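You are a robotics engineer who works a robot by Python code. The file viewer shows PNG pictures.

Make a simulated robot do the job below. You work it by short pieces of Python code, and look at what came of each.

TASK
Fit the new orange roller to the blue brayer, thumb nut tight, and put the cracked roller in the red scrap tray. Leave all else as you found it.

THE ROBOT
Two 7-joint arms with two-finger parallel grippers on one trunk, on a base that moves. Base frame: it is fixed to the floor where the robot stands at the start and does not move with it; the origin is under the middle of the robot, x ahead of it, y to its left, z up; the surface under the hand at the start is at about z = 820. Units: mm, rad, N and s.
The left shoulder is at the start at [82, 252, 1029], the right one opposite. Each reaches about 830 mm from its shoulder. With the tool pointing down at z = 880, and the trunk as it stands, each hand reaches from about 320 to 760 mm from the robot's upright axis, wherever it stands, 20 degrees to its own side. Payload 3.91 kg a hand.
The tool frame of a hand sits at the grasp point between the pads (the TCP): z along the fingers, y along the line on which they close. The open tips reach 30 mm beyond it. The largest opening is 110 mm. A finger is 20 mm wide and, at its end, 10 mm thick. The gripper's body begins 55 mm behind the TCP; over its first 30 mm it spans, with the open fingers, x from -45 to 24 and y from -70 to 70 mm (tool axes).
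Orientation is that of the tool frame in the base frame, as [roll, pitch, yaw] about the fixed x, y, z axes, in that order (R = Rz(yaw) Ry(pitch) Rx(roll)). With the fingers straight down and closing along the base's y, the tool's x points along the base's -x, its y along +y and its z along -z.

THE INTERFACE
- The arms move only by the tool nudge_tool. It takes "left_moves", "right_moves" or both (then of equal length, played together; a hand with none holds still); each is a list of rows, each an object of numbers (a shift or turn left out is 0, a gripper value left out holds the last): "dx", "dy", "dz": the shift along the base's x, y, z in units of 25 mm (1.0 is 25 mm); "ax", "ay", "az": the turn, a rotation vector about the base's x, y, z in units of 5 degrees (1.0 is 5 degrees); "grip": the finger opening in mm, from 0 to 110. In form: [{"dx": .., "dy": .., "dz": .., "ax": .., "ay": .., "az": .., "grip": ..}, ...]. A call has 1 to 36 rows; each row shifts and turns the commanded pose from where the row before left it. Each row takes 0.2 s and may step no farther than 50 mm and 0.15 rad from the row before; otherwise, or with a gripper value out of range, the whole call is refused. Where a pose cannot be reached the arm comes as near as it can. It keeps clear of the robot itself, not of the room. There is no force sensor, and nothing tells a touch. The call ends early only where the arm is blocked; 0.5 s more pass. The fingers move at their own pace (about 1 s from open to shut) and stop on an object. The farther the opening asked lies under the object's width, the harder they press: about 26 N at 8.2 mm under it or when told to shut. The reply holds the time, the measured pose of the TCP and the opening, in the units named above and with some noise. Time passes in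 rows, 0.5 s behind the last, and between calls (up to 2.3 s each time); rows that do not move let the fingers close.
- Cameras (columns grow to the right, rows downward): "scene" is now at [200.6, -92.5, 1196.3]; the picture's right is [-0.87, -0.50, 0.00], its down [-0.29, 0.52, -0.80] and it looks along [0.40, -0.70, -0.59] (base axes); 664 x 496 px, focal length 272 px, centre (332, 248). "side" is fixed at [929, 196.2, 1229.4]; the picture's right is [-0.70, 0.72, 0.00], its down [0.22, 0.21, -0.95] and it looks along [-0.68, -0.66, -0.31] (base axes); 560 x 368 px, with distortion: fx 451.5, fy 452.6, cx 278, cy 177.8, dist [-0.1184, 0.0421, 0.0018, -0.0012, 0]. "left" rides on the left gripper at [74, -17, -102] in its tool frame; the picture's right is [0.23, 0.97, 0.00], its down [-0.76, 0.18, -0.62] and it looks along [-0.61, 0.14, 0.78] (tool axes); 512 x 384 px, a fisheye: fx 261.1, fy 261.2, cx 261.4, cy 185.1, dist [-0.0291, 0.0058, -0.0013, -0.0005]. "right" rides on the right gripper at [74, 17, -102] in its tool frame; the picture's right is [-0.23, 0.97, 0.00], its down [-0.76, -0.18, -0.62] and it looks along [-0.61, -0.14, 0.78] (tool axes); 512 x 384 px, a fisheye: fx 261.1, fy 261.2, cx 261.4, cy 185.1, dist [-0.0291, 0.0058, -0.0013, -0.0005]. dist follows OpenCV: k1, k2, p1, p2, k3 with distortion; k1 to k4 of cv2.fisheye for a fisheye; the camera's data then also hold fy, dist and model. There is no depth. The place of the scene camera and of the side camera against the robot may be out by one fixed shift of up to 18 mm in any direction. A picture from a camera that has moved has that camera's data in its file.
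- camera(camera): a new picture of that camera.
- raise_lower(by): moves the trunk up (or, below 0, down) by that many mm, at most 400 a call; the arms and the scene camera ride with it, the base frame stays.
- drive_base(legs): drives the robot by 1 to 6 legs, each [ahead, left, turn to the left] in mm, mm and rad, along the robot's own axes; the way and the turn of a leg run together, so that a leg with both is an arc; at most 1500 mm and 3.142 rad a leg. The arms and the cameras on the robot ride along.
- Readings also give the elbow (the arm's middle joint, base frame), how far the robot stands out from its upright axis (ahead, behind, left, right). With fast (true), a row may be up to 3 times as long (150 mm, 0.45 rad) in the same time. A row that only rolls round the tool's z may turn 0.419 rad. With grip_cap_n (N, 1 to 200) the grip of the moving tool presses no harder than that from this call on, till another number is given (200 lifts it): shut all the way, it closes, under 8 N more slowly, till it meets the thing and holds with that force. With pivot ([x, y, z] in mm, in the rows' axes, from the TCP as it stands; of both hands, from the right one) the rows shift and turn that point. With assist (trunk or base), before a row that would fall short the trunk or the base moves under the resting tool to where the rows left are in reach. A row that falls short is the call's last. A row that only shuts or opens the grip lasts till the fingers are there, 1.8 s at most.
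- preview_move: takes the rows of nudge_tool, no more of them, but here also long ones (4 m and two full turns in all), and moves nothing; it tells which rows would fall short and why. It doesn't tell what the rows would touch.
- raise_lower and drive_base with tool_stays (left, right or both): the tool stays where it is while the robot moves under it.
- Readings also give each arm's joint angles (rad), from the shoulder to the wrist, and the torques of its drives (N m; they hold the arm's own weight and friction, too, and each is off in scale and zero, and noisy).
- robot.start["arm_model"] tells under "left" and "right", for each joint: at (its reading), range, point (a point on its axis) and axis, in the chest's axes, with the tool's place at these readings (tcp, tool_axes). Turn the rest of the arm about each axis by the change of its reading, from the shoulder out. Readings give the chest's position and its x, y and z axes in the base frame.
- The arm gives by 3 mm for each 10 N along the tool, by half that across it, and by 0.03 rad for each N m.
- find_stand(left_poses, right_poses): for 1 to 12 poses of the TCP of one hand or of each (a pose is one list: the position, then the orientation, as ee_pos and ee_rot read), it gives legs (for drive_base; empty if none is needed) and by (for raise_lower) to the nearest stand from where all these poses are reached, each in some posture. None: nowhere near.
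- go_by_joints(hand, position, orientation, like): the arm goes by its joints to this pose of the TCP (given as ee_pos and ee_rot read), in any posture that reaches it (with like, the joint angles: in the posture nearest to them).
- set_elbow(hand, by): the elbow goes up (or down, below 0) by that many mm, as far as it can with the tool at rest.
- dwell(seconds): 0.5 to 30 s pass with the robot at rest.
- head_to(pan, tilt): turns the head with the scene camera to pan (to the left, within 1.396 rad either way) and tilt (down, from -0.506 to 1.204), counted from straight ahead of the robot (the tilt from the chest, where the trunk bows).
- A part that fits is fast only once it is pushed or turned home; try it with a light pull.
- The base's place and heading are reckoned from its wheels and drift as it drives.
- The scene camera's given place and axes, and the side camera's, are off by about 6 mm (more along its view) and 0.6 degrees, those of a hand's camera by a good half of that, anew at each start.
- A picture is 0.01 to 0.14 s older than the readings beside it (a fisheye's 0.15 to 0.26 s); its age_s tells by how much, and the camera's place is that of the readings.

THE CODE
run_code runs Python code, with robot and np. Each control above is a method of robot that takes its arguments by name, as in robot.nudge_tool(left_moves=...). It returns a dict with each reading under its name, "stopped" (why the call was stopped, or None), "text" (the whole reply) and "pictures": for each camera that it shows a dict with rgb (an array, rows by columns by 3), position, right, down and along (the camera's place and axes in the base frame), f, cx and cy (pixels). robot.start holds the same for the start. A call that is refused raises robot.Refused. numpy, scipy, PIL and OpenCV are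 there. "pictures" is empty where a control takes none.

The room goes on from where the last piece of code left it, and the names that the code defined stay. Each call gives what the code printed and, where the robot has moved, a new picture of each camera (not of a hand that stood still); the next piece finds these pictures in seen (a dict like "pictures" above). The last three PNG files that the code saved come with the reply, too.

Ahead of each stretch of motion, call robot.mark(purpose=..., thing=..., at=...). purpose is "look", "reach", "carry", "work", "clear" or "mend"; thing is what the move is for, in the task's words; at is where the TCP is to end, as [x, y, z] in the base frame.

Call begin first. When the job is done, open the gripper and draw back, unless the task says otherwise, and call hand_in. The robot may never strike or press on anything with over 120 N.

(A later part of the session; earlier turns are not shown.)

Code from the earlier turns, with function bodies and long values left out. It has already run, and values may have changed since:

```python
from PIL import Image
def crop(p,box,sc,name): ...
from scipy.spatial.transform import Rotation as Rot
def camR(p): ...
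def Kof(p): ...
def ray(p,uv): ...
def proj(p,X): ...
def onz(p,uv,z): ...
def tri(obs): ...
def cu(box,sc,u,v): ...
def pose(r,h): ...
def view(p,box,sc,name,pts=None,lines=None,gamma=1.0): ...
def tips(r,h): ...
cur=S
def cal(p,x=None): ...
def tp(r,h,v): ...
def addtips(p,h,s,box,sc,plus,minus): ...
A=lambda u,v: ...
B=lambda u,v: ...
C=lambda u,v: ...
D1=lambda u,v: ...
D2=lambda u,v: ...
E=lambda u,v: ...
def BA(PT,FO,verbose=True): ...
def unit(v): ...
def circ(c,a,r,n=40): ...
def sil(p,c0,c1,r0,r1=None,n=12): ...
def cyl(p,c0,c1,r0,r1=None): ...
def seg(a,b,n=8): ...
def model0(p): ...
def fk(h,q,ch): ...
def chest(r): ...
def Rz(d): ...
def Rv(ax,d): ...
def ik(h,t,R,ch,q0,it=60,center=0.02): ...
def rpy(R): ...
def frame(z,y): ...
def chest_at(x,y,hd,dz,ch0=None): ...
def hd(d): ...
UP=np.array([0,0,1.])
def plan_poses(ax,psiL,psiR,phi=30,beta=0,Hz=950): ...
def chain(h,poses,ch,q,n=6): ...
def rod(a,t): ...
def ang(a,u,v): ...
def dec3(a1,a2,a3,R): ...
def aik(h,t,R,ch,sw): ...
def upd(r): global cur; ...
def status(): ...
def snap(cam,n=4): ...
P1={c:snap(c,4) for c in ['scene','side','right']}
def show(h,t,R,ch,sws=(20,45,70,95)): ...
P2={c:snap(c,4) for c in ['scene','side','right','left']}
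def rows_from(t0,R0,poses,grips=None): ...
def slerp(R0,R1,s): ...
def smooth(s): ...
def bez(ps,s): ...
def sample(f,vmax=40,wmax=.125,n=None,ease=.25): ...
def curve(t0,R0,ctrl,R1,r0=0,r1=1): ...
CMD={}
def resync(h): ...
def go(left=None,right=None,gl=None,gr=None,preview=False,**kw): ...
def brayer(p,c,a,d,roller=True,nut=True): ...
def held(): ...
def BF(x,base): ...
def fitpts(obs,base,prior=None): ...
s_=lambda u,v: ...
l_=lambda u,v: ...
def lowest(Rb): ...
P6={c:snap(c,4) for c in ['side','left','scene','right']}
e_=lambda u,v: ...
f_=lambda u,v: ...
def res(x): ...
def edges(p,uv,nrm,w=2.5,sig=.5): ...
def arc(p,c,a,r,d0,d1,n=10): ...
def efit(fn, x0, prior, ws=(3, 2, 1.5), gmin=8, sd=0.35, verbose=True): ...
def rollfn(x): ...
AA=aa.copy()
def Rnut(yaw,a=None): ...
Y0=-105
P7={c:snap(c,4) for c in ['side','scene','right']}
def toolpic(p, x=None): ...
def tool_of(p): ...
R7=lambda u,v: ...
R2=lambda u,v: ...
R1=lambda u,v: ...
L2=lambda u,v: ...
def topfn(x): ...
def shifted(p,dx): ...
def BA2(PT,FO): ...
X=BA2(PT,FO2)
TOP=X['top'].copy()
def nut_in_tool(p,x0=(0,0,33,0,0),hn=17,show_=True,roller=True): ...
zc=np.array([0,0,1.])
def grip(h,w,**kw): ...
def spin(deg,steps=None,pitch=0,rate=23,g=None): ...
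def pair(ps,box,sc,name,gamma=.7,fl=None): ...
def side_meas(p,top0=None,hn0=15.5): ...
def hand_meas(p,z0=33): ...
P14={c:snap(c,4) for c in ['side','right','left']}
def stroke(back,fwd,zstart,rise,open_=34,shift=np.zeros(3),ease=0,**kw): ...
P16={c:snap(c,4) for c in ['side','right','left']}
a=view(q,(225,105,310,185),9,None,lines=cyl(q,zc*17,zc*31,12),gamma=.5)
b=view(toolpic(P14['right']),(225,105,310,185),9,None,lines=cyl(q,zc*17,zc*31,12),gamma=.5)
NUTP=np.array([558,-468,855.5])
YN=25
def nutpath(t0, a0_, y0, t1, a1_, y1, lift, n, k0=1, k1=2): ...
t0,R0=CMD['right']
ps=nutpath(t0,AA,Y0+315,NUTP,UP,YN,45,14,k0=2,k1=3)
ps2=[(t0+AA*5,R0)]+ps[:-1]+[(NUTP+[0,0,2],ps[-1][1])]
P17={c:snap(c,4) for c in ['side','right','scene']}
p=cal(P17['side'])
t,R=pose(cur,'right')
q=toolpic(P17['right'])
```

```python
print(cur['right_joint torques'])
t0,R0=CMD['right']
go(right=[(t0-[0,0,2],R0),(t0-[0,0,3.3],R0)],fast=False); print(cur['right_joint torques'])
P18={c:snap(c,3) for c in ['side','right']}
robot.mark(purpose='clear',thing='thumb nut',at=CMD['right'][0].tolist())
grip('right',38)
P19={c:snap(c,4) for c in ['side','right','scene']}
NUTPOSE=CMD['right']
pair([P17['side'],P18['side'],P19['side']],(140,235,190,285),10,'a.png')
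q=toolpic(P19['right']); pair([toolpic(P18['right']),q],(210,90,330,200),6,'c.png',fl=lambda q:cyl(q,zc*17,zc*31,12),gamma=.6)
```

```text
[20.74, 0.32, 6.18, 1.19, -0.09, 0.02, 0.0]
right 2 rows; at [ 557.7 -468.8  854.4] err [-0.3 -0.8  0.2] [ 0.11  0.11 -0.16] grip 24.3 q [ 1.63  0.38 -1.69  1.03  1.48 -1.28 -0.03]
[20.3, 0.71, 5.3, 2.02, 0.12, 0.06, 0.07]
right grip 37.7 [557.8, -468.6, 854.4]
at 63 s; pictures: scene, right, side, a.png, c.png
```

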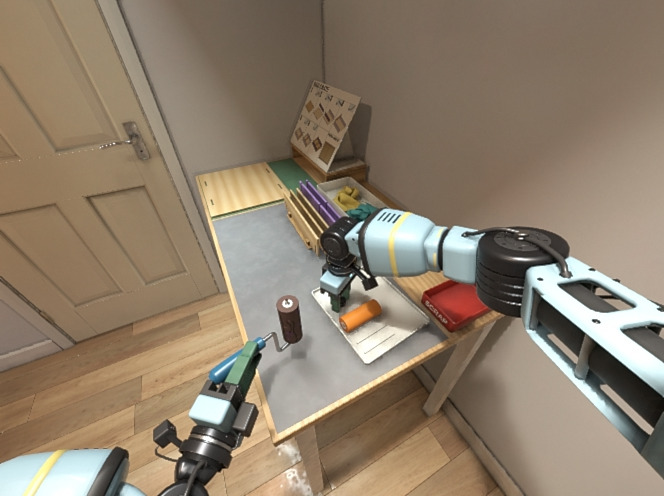

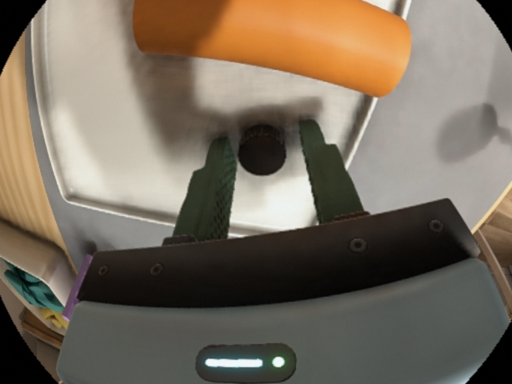

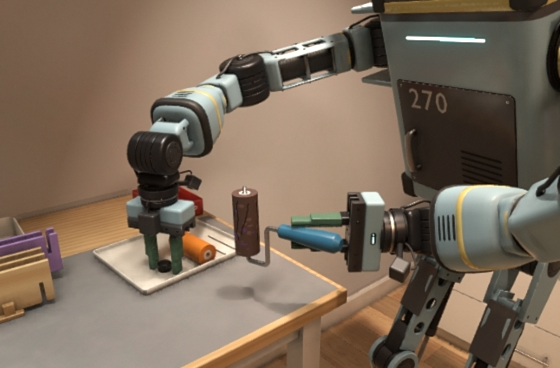

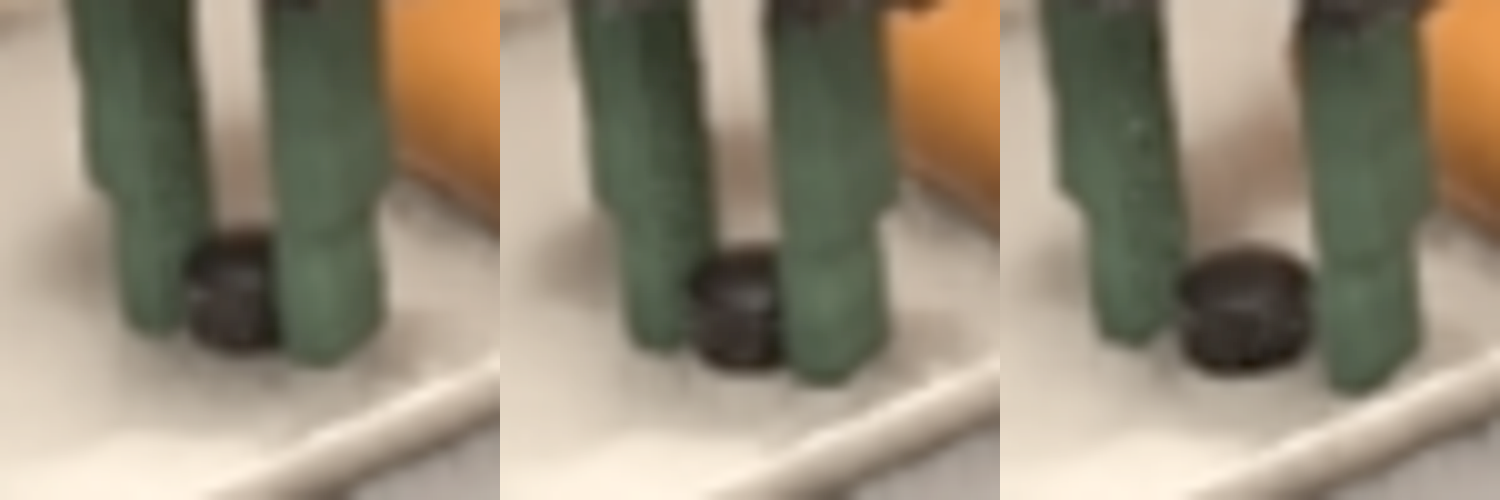

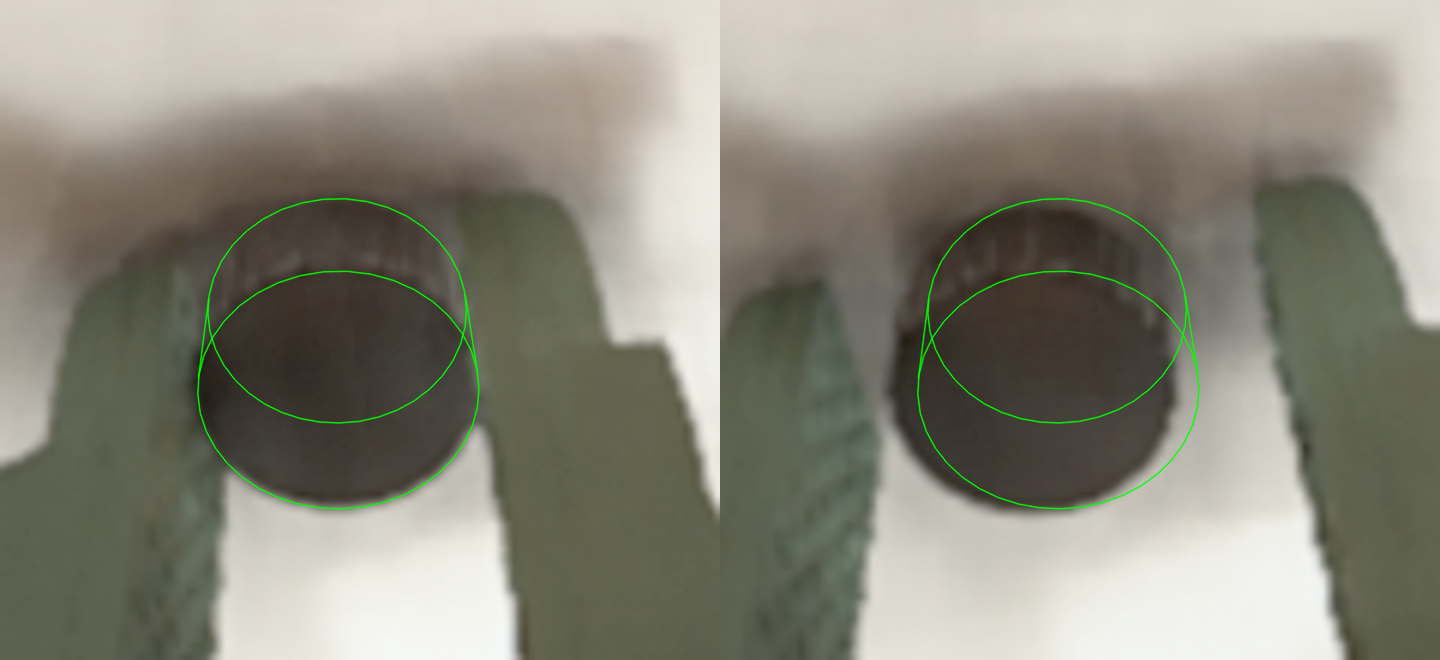

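```python
def fit_roller(Pp,top0,a0_=None,top_arcs=True):
    pS=cal(Pp['side']); pC=cal(Pp['scene']); a0_=AA if a0_ is None else a0_
    def fn(x):
        top=x[:3]; a=unit([x[3],x[4],1]); out=[]
        for p,r in((pS,x[5]),(pC,x[6])):
            for L in sil(p,top-3*a,top-92*a,r,n=16): out.append((p,L))
            out.append((p,arc(p,top-100*a,a,r,-70,70)))
            out.append((p,arc(p,top,a,r,100,150,6)));out.append((p,arc(p,top,a,r,-150,-100,6))); out.append((p,arc(p,top,a,r,-60,60,8)))
        return out
    x=efit(fn,np.r_[top0,a0_[:2],19.8,19.5],lambda x:[]); return x[:3],unit([x[3],x[4],1]),x
TOP2,A2,x=fit_roller(P19,TOP-[0,0,1.5]); print(TOP2,A2,x[5:])
# new roller
pl=[cal(P6['side']),cal(P6['scene']),cal(P7['right']),cal(P1['right']),cal(P2['left'])]
def ofn(x):
    e=x[:3]; a=unit([x[3],1,x[4]]); out=[]
    for i,p in enumerate(pl):
        out+=[(p,L) for L in sil(p,e-8*a,e-92*a,19.9,n=12)]
    for p in pl[:3]: out.append((p,arc(p,e-x[5]*a,a,19.9,-70,70))); out.append((p,circ(e,a,9,16)))
    return out
xo=efit(ofn,np.r_[X['ohole'],-.012,0,100],lambda x:[]); print(xo)
OE=xo[:3]; OA=unit([xo[3],1,0]); OC=OE-OA*50
p=cal(P19['right']); view(p,(100,0,450,200),4,'a.png',lines=cyl(p,OE,OE-100*OA,19.9))
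BETA=20; KK=15
def Rside(a,psi,beta=BETA):
    h=hd(psi); h=unit(h-a*(h@a)); b=np.radians(beta); return frame(h*np.cos(b)-a*np.sin(b),np.cross(a,h))
Rs=Rside(A2,85); cR=TOP2-48*A2; ts=cR-Rs[:,2]*KK; print(ts,Rs)
t0,R0=CMD['right']
f=curve(t0,R0,[t0+[0,0,110],ts-Rs[:,2]*150+[0,0,10],ts-Rs[:,2]*70,ts],Rs,.08,.8)
ps=sample(f,vmax=30,wmax=.13)
hb=np.array([[x,y,z] for x in(-45,24) for y in(-65,65) for z in(-55,-110)]+[[x,y,z] for x in(55,100) for y in(-5,40) for z in(-85,-130)]+[[x,y,30] for x in(-10,10) for y in(-42,42)])
for t,R in ps: print(t.round(0),R[:,2].round(2),'low',(hb@R.T+t)[:,2].min().round(0),'cam',(t+R@[78,17,-108]).round(0))
go(right=ps,preview=True); show('right',ts,Rs,chest(cur),(45,70,95,110))
```

```text
16:-0.10/0.12 16:-0.12/0.15 9:0.10/0.12 6:-0.07/0.06 6:-0.15/0.08 7:0.05/0.09 16:-0.08/0.13 16:-0.04/0.17 10:-0.30/0.18 6:0.39/0.05 6:0.29/0.10 6:-0.03/0.15
sd [0.176 0.173 0.131 0.003 0.003 0.097 0.109]
[ 499.828 -311.281  997.481] [ 0.022 -0.014  1.   ] [19.874 19.582]
12:-0.04/0.13 1:-1.11/0.00 12:0.68/0.21 12:-0.47/0.09 12:0.14/0.16 12:0.12/0.16 11:0.03/0.17 12:-1.12/0.15 6:0.52/0.31 10:0.27/0.34 10:0.11/0.12 12:0.36/0.84 10:-0.05/0.20 10:-0.19/0.64 10:-0.06/0.11 9:-0.10/0.65
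sd [0.198 0.373 0.35  0.003 0.006 0.473]
[ 486.528 -425.025  841.024   -0.009   -0.014  104.558]
[ 497.661 -324.741  954.462] [[-0.05  -0.996  0.075]
 [-0.328  0.087  0.941]
 [-0.943  0.023 -0.331]]
[ 558. -468.  869.] [ 0.  0. -1.] low 839.0 cam [ 480. -486.  977.]
[ 554. -468.  895.] [ 0.02  0.03 -1.  ] low 864.0 cam [ 475. -491. 1001.]
[ 549. -467.  915.] [ 0.07  0.12 -0.99] low 881.0 cam [ 466. -504. 1013.]
[ 543. -465.  932.] [ 0.12  0.21 -0.97] low 896.0 cam [ 458. -517. 1022.]
[ 537. -462.  947.] [ 0.16  0.3  -0.94] low 909.0 cam [ 450. -527. 1026.]
[ 530. -458.  959.] [ 0.18  0.39 -0.9 ] low 921.0 cam [ 444. -536. 1027.]
[ 523. -453.  968.] [ 0.2   0.48 -0.85] low 930.0 cam [ 440. -542. 1024.]
[ 516. -446.  975.] [ 0.21  0.57 -0.79] low 938.0 cam [ 437. -545. 1018.]
[ 510. -438.  979.] [ 0.21  0.65 -0.73] low 943.0 cam [ 436. -546. 1010.]
[ 505. -428.  982.] [ 0.2   0.72 -0.66] low 948.0 cam [ 438. -543.  998.]
[ 501. -417.  982.] [ 0.18  0.79 -0.58] low 951.0 cam [ 442. -538.  985.]
[ 498. -405.  980.] [ 0.16  0.85 -0.5 ] low 937.0 cam [ 448. -529.  970.]
[ 496. -392.  978.] [ 0.12  0.9  -0.42] low 922.0 cam [ 456. -518.  953.]
[ 495. -378.  973.] [ 0.08  0.94 -0.33] low 907.0 cam [ 466. -503.  936.]
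[ 496. -351.  964.] [ 0.07  0.94 -0.33] low 898.0 cam [ 467. -476.  926.]
[ 497. -333.  957.] [ 0.07  0.94 -0.33] low 891.0 cam [ 468. -459.  920.]
[ 498. -325.  954.] [ 0.07  0.94 -0.33] low 888.0 cam [ 469. -450.  917.]
every row is in reach
right [ 498. -325.  954.]
    45 [ 1.    0.43 -0.69  1.38  1.9  -1.32 -1.29] 0.68 [ 181. -558.  992.]
    70 [ 1.24  0.59 -1.16  1.38  2.29 -1.08 -1.44] 0.57 [ 194. -604. 1053.]
    95 [ 1.56  0.63 -1.69  1.38  2.77 -0.91 -1.72] 0.09 [ 219. -621. 1125.]
at 63 s; pictures: scene, side, a.png
```

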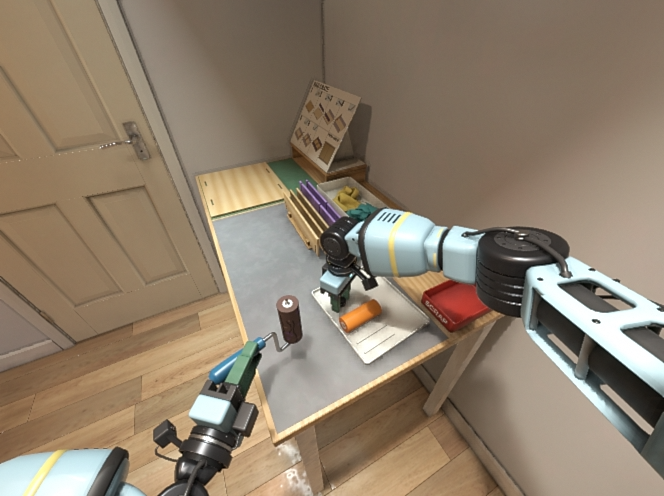

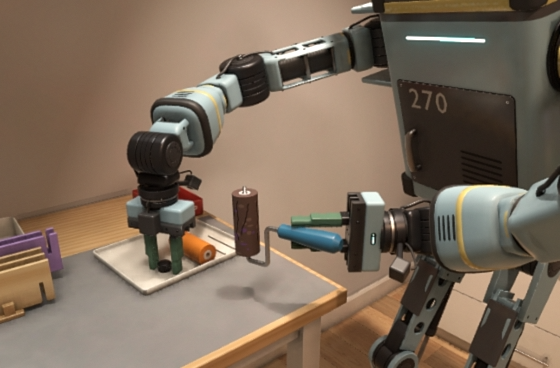

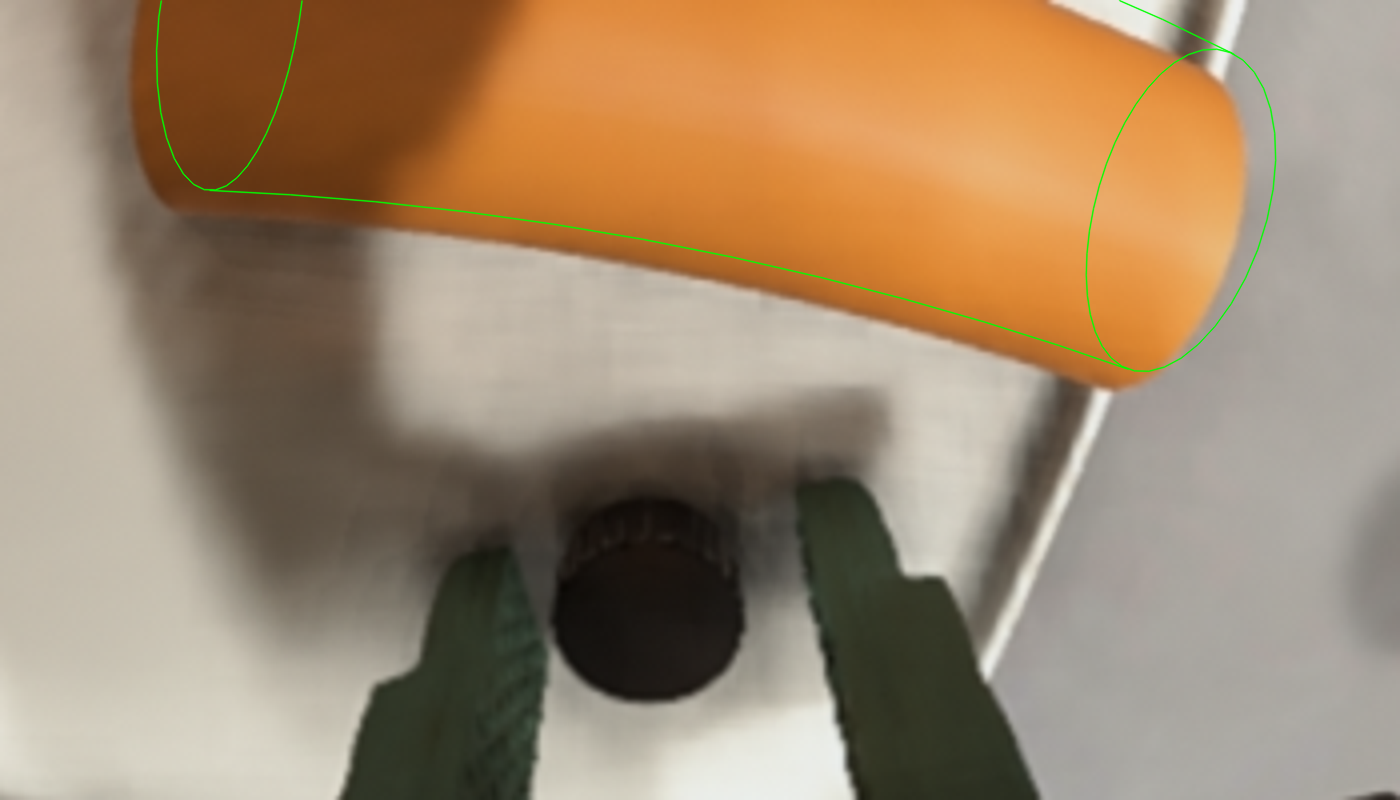

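```python
for psi,be in [(85,20),(85,30),(95,30),(75,35)]:
    R=Rside(A2,psi,be); t=cR-R[:,2]*KK; print('---',psi,be)
    show('right',t,R,chest(cur),(60,80,100)); show('right',t+A2*125,R,chest(cur),(60,80,100))
```

```text
--- 85 20
right [ 498. -325.  954.]
    60 [ 1.13  0.54 -0.96  1.38  2.12 -1.17 -1.37] 0.74 [ 187. -589. 1027.]
    80 [ 1.37  0.62 -1.37  1.38  2.47 -1.   -1.54] 0.39 [ 203. -615. 1081.]
right [ 500. -326. 1079.]
    60 [ 1.31  0.6  -0.93  1.53  2.16 -1.19 -1.1 ] 0.7 [ 204. -612. 1077.]
    80 [ 1.58  0.69 -1.35  1.53  2.5  -1.   -1.29] 0.37 [ 207. -637. 1142.]
--- 85 30
right [ 498. -324.  957.]
    60 [ 1.18  0.54 -0.97  1.45  1.94 -1.2  -1.2 ] 0.81 [ 195. -592. 1038.]
    80 [ 1.42  0.63 -1.38  1.45  2.26 -0.99 -1.34] 0.61 [ 209. -618. 1096.]
    100 [ 1.7   0.62 -1.81  1.45  2.66 -0.84 -1.57] 0.21 [ 229. -622. 1159.]
right [ 501. -325. 1082.]
    60 [ 1.38  0.58 -0.94  1.56  2.01 -1.26 -0.96] 0.74 [ 216. -610. 1092.]
    80 [ 1.64  0.68 -1.35  1.56  2.31 -1.05 -1.12] 0.55 [ 216. -634. 1158.]
    100 [ 1.94  0.67 -1.8   1.56  2.69 -0.9  -1.36] 0.17 [ 221. -636. 1229.]
--- 95 30
right [ 500. -324.  957.]
    60 [ 1.25  0.47 -1.    1.28  2.01 -1.37 -1.36] 0.64 [ 220. -575. 1048.]
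    80 [ 1.46  0.54 -1.39  1.28  2.32 -1.19 -1.49] 0.54 [ 232. -598. 1100.]
    100 [ 1.69  0.53 -1.8   1.28  2.68 -1.06 -1.68] 0.18 [ 249. -601. 1155.]
right [ 503. -325. 1082.]
    60 [ 1.43  0.51 -0.97  1.4   2.1  -1.42 -1.13] 0.58 [ 237. -593. 1102.]
    80 [ 1.67  0.59 -1.37  1.4   2.4  -1.24 -1.28] 0.47 [ 237. -616. 1162.]
    100 [ 1.93  0.59 -1.79  1.4   2.74 -1.12 -1.5 ] 0.13 [ 242. -617. 1225.]
--- 75 35
right [ 496. -323.  958.]
    60 [ 1.14  0.59 -0.96  1.61  1.73 -1.08 -0.92] 0.9 [ 179. -603. 1035.]
    80 [ 1.42  0.69 -1.37  1.61  2.02 -0.83 -1.02] 0.84 [ 195. -632. 1101.]
    100 [ 1.73  0.68 -1.83  1.61  2.43 -0.62 -1.26] 0.43 [ 216. -636. 1170.]
right [ 499. -324. 1083.]
    60 [ 1.36  0.62 -0.92  1.71  1.81 -1.19 -0.7 ] 0.81 [ 205. -619. 1092.]
    80 [ 1.65  0.72 -1.34  1.71  2.09 -0.93 -0.81] 0.78 [ 204. -645. 1164.]
    100 [ 1.99  0.72 -1.81  1.71  2.47 -0.73 -1.05] 0.39 [ 208. -646. 1240.]
at 63 s; pictures: none, as the robot has not moved
```

```python
BETA=22; PSI=82
Rs=Rside(A2,PSI,BETA); cR=TOP2-48*A2; ts=cR-Rs[:,2]*KK
t0,R0=CMD['right']
f=curve(t0,R0,[t0+[0,0,110],ts-Rs[:,2]*150+[0,0,10],ts-Rs[:,2]*70,ts],Rs,.08,.8)
ps=sample(f,vmax=28,wmax=.13)
go(right=ps+[(ts+A2*125,Rs)],preview=True)
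robot.mark(purpose='reach',thing='cracked roller',at=ts.tolist())
go(right=ps,gr=[None,None]+[58]*(len(ps)-2))
P20={c:snap(c,4) for c in ['side','right','scene']}
def rol_tool(k=KK,off=48,beta=None):
    b=np.radians(BETA if beta is None else beta); u=np.array([-np.cos(b),0,-np.sin(b)]); return np.array([0,0,k])+u*off,u
q=toolpic(P20['right']); tt,u=rol_tool(); view(q,(140,0,400,250),4,'a.png',lines=cyl(q,tt,tt-100*u,19.9),gamma=.7)
p=cal(P20['scene']); view(p,(240,260,400,380),7,'b.png',lines=cyl(p,TOP2,TOP2-100*A2,19.7)+tips(cur,'right'),gamma=.7);
```

```text
every row is in reach
right 17 rows; at [ 497.4 -324.4  954.8] err [ 0.4  0.1 -0.2] [0.07 0.19 0.05] grip 58.2 q [ 1.23  0.61 -1.14  1.44  2.22 -1.02 -1.36]
at 67 s; pictures: scene, right, side, a.png, b.png
```

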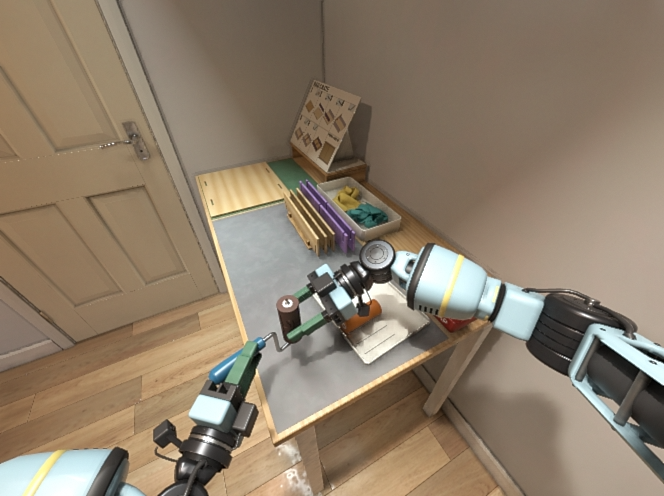

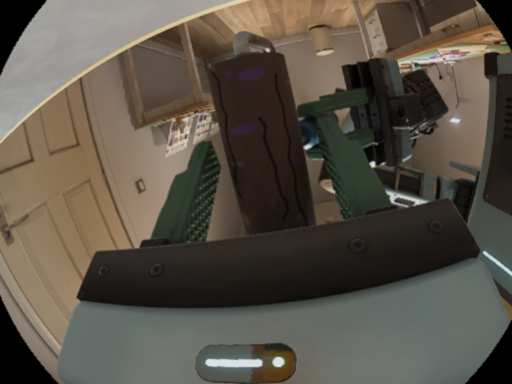

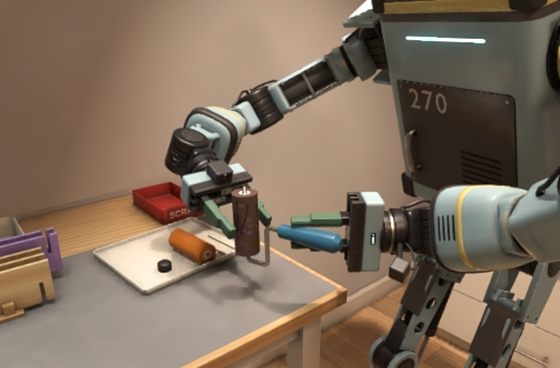

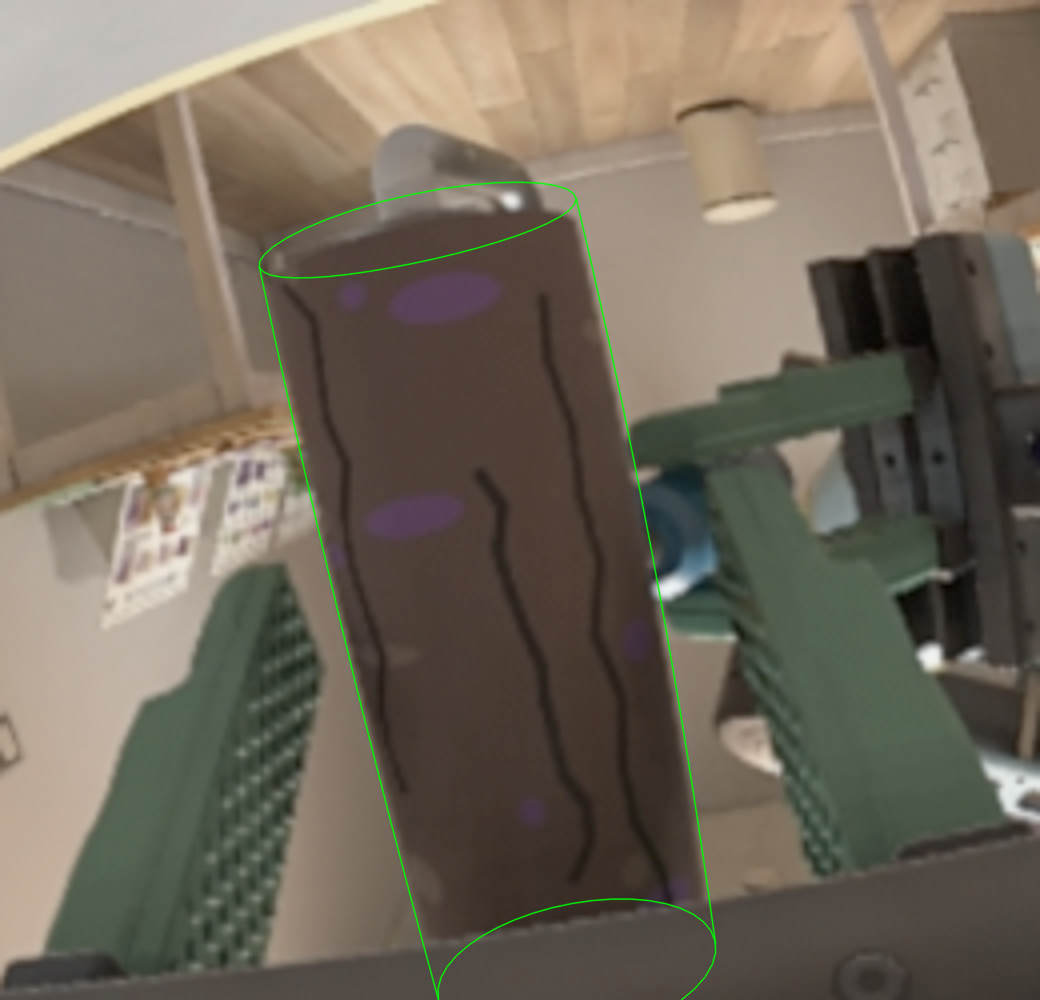

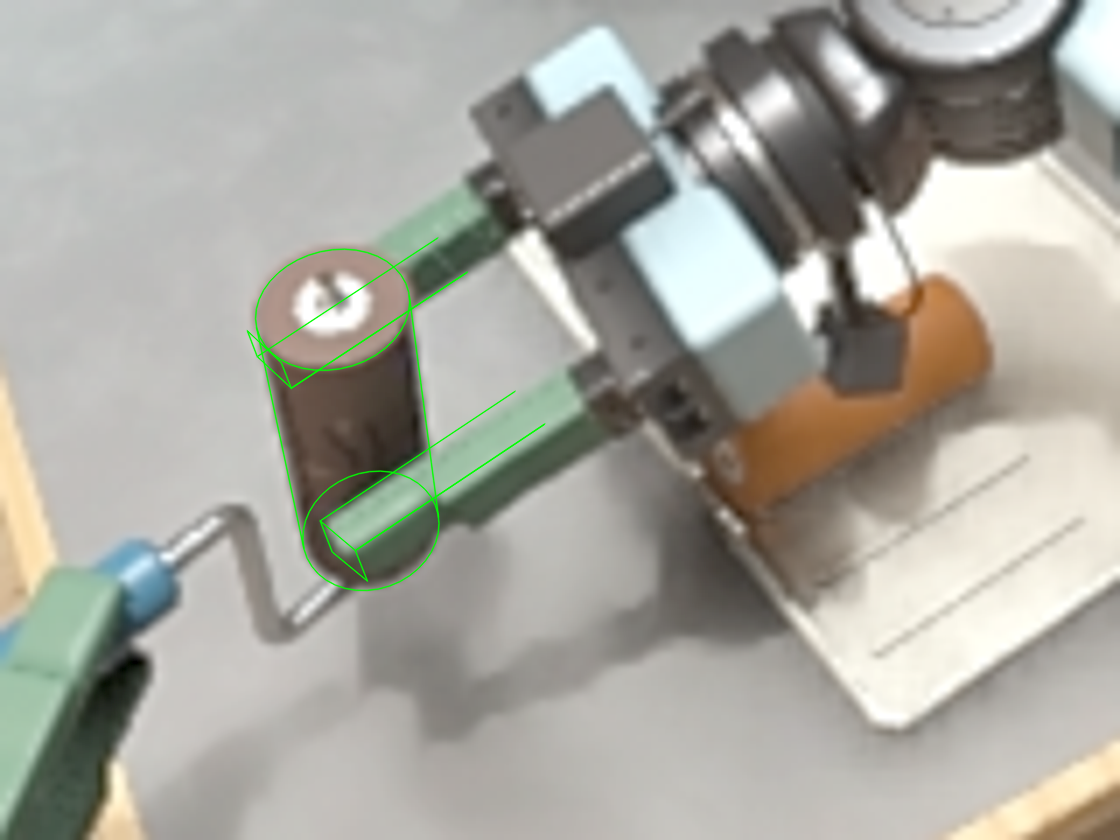

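```python
robot.mark(purpose='work',thing='cracked roller',at=(ts+A2*125).tolist())
grip('right',0); print(cur['right_joint torques'],cur['left_joint torques'])
P21={c:snap(c,4) for c in ['side','right','scene']}
go(right=[(ts+A2*s,Rs) for s in(3,9,18,28)]); print(cur['right_joint torques'],cur['left_joint torques'])
P22={c:snap(c,4) for c in ['side','right','scene']}
pair([toolpic(P21['right']),toolpic(P22['right'])],(180,0,340,250),4,'a.png',fl=lambda q:cyl(q,tt,tt-100*u,19.9)); pair([P21['side'],P22['side']],(205,140,355,280),5,'b.png')
```

```text
right grip 38.8 [497.5, -324.4, 954.6]
[17.22, 2.29, 6.93, 4.71, 0.71, 0.15, 0.02] [14.09, -0.73, 6.51, 4.27, -1.15, -0.85, 0.14]
right 4 rows; at [ 497.  -326.4  981.3] err [-0.6 -1.5 -1.7] [0.02 0.22 0.11] grip 38.8 q [ 1.26  0.63 -1.13  1.48  2.21 -1.02 -1.29]
[17.81, 3.11, 8.14, 5.31, 0.98, 0.23, 0.03] [13.67, 0.23, 5.68, 3.29, -0.78, -0.61, 0.12]
at 69 s; pictures: scene, right, side, a.png, b.png
```

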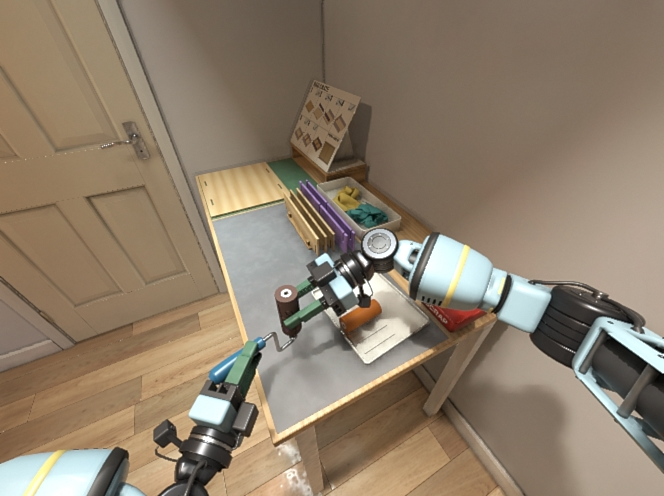

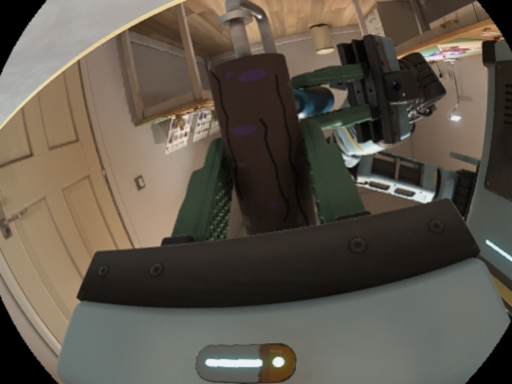

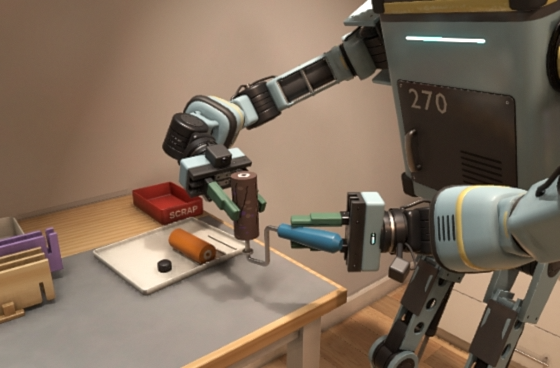

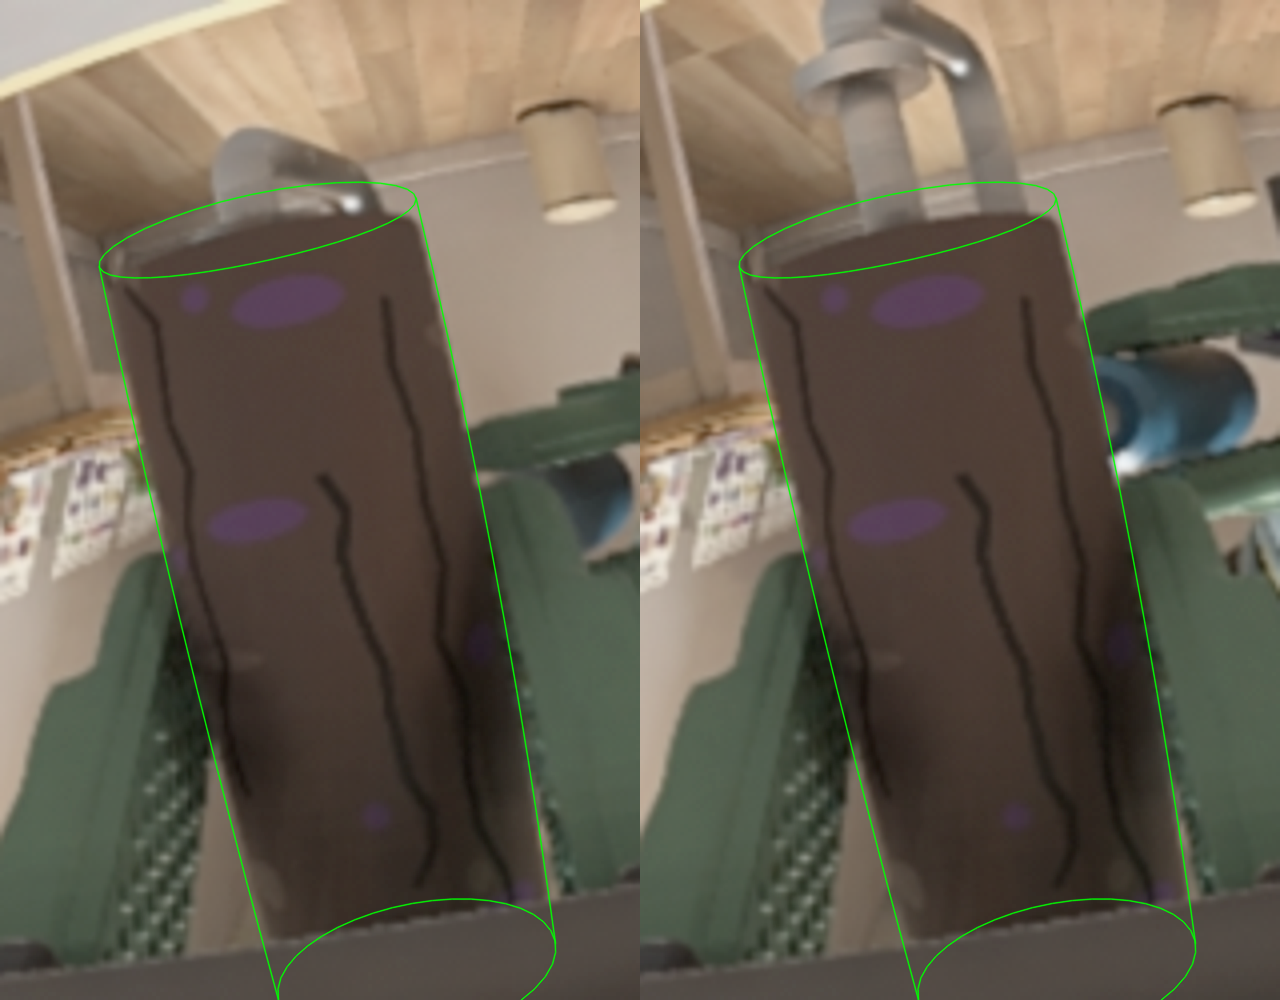

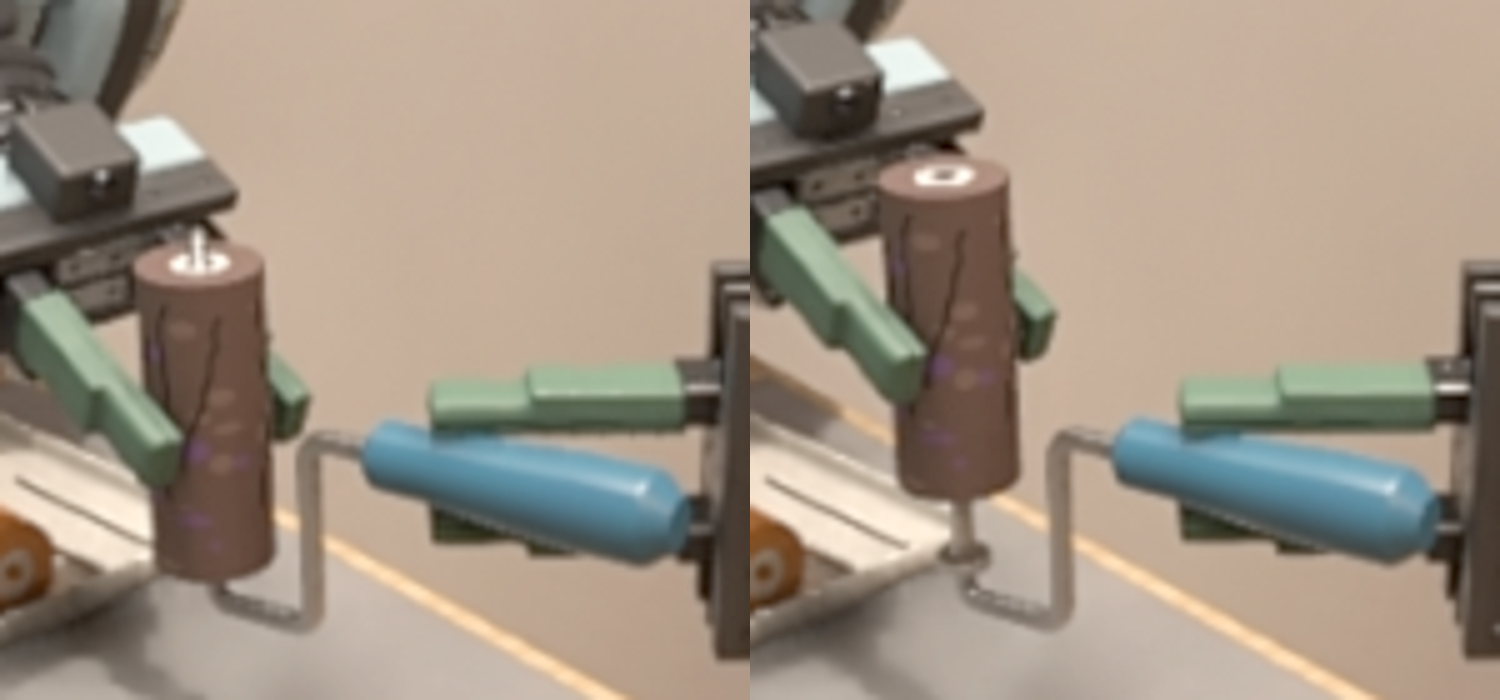

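```python
go(right=[(ts+A2*s,Rs) for s in(38,56,76,95,110,119,122)]); print(cur['right_joint torques'],cur['left_joint torques'])
P23={c:snap(c,6) for c in ['side','right','scene','left']}
view(toolpic(P23['right']),(190,0,310,110),9,'a.png',gamma=.7); view(P23['side'],(200,100,310,280),6,'b.png',gamma=.8); view(P23['scene'],(245,230,345,370),8,'c.png',gamma=.8);
```

```text
right 7 rows; at [ 499.6 -325.9 1073.6] err [-0.   0.2 -3.3] [0.07 0.21 0.11] grip 38.8 q [ 1.43  0.67 -1.12  1.58  2.25 -1.04 -1.11]
[18.56, 2.51, 8.42, 4.05, 0.84, 0.53, 0.04] [13.84, 0.2, 6.31, 4.14, -0.85, -0.62, 0.12]
at 71 s; pictures: scene, right, side, a.png, b.png, c.png
```

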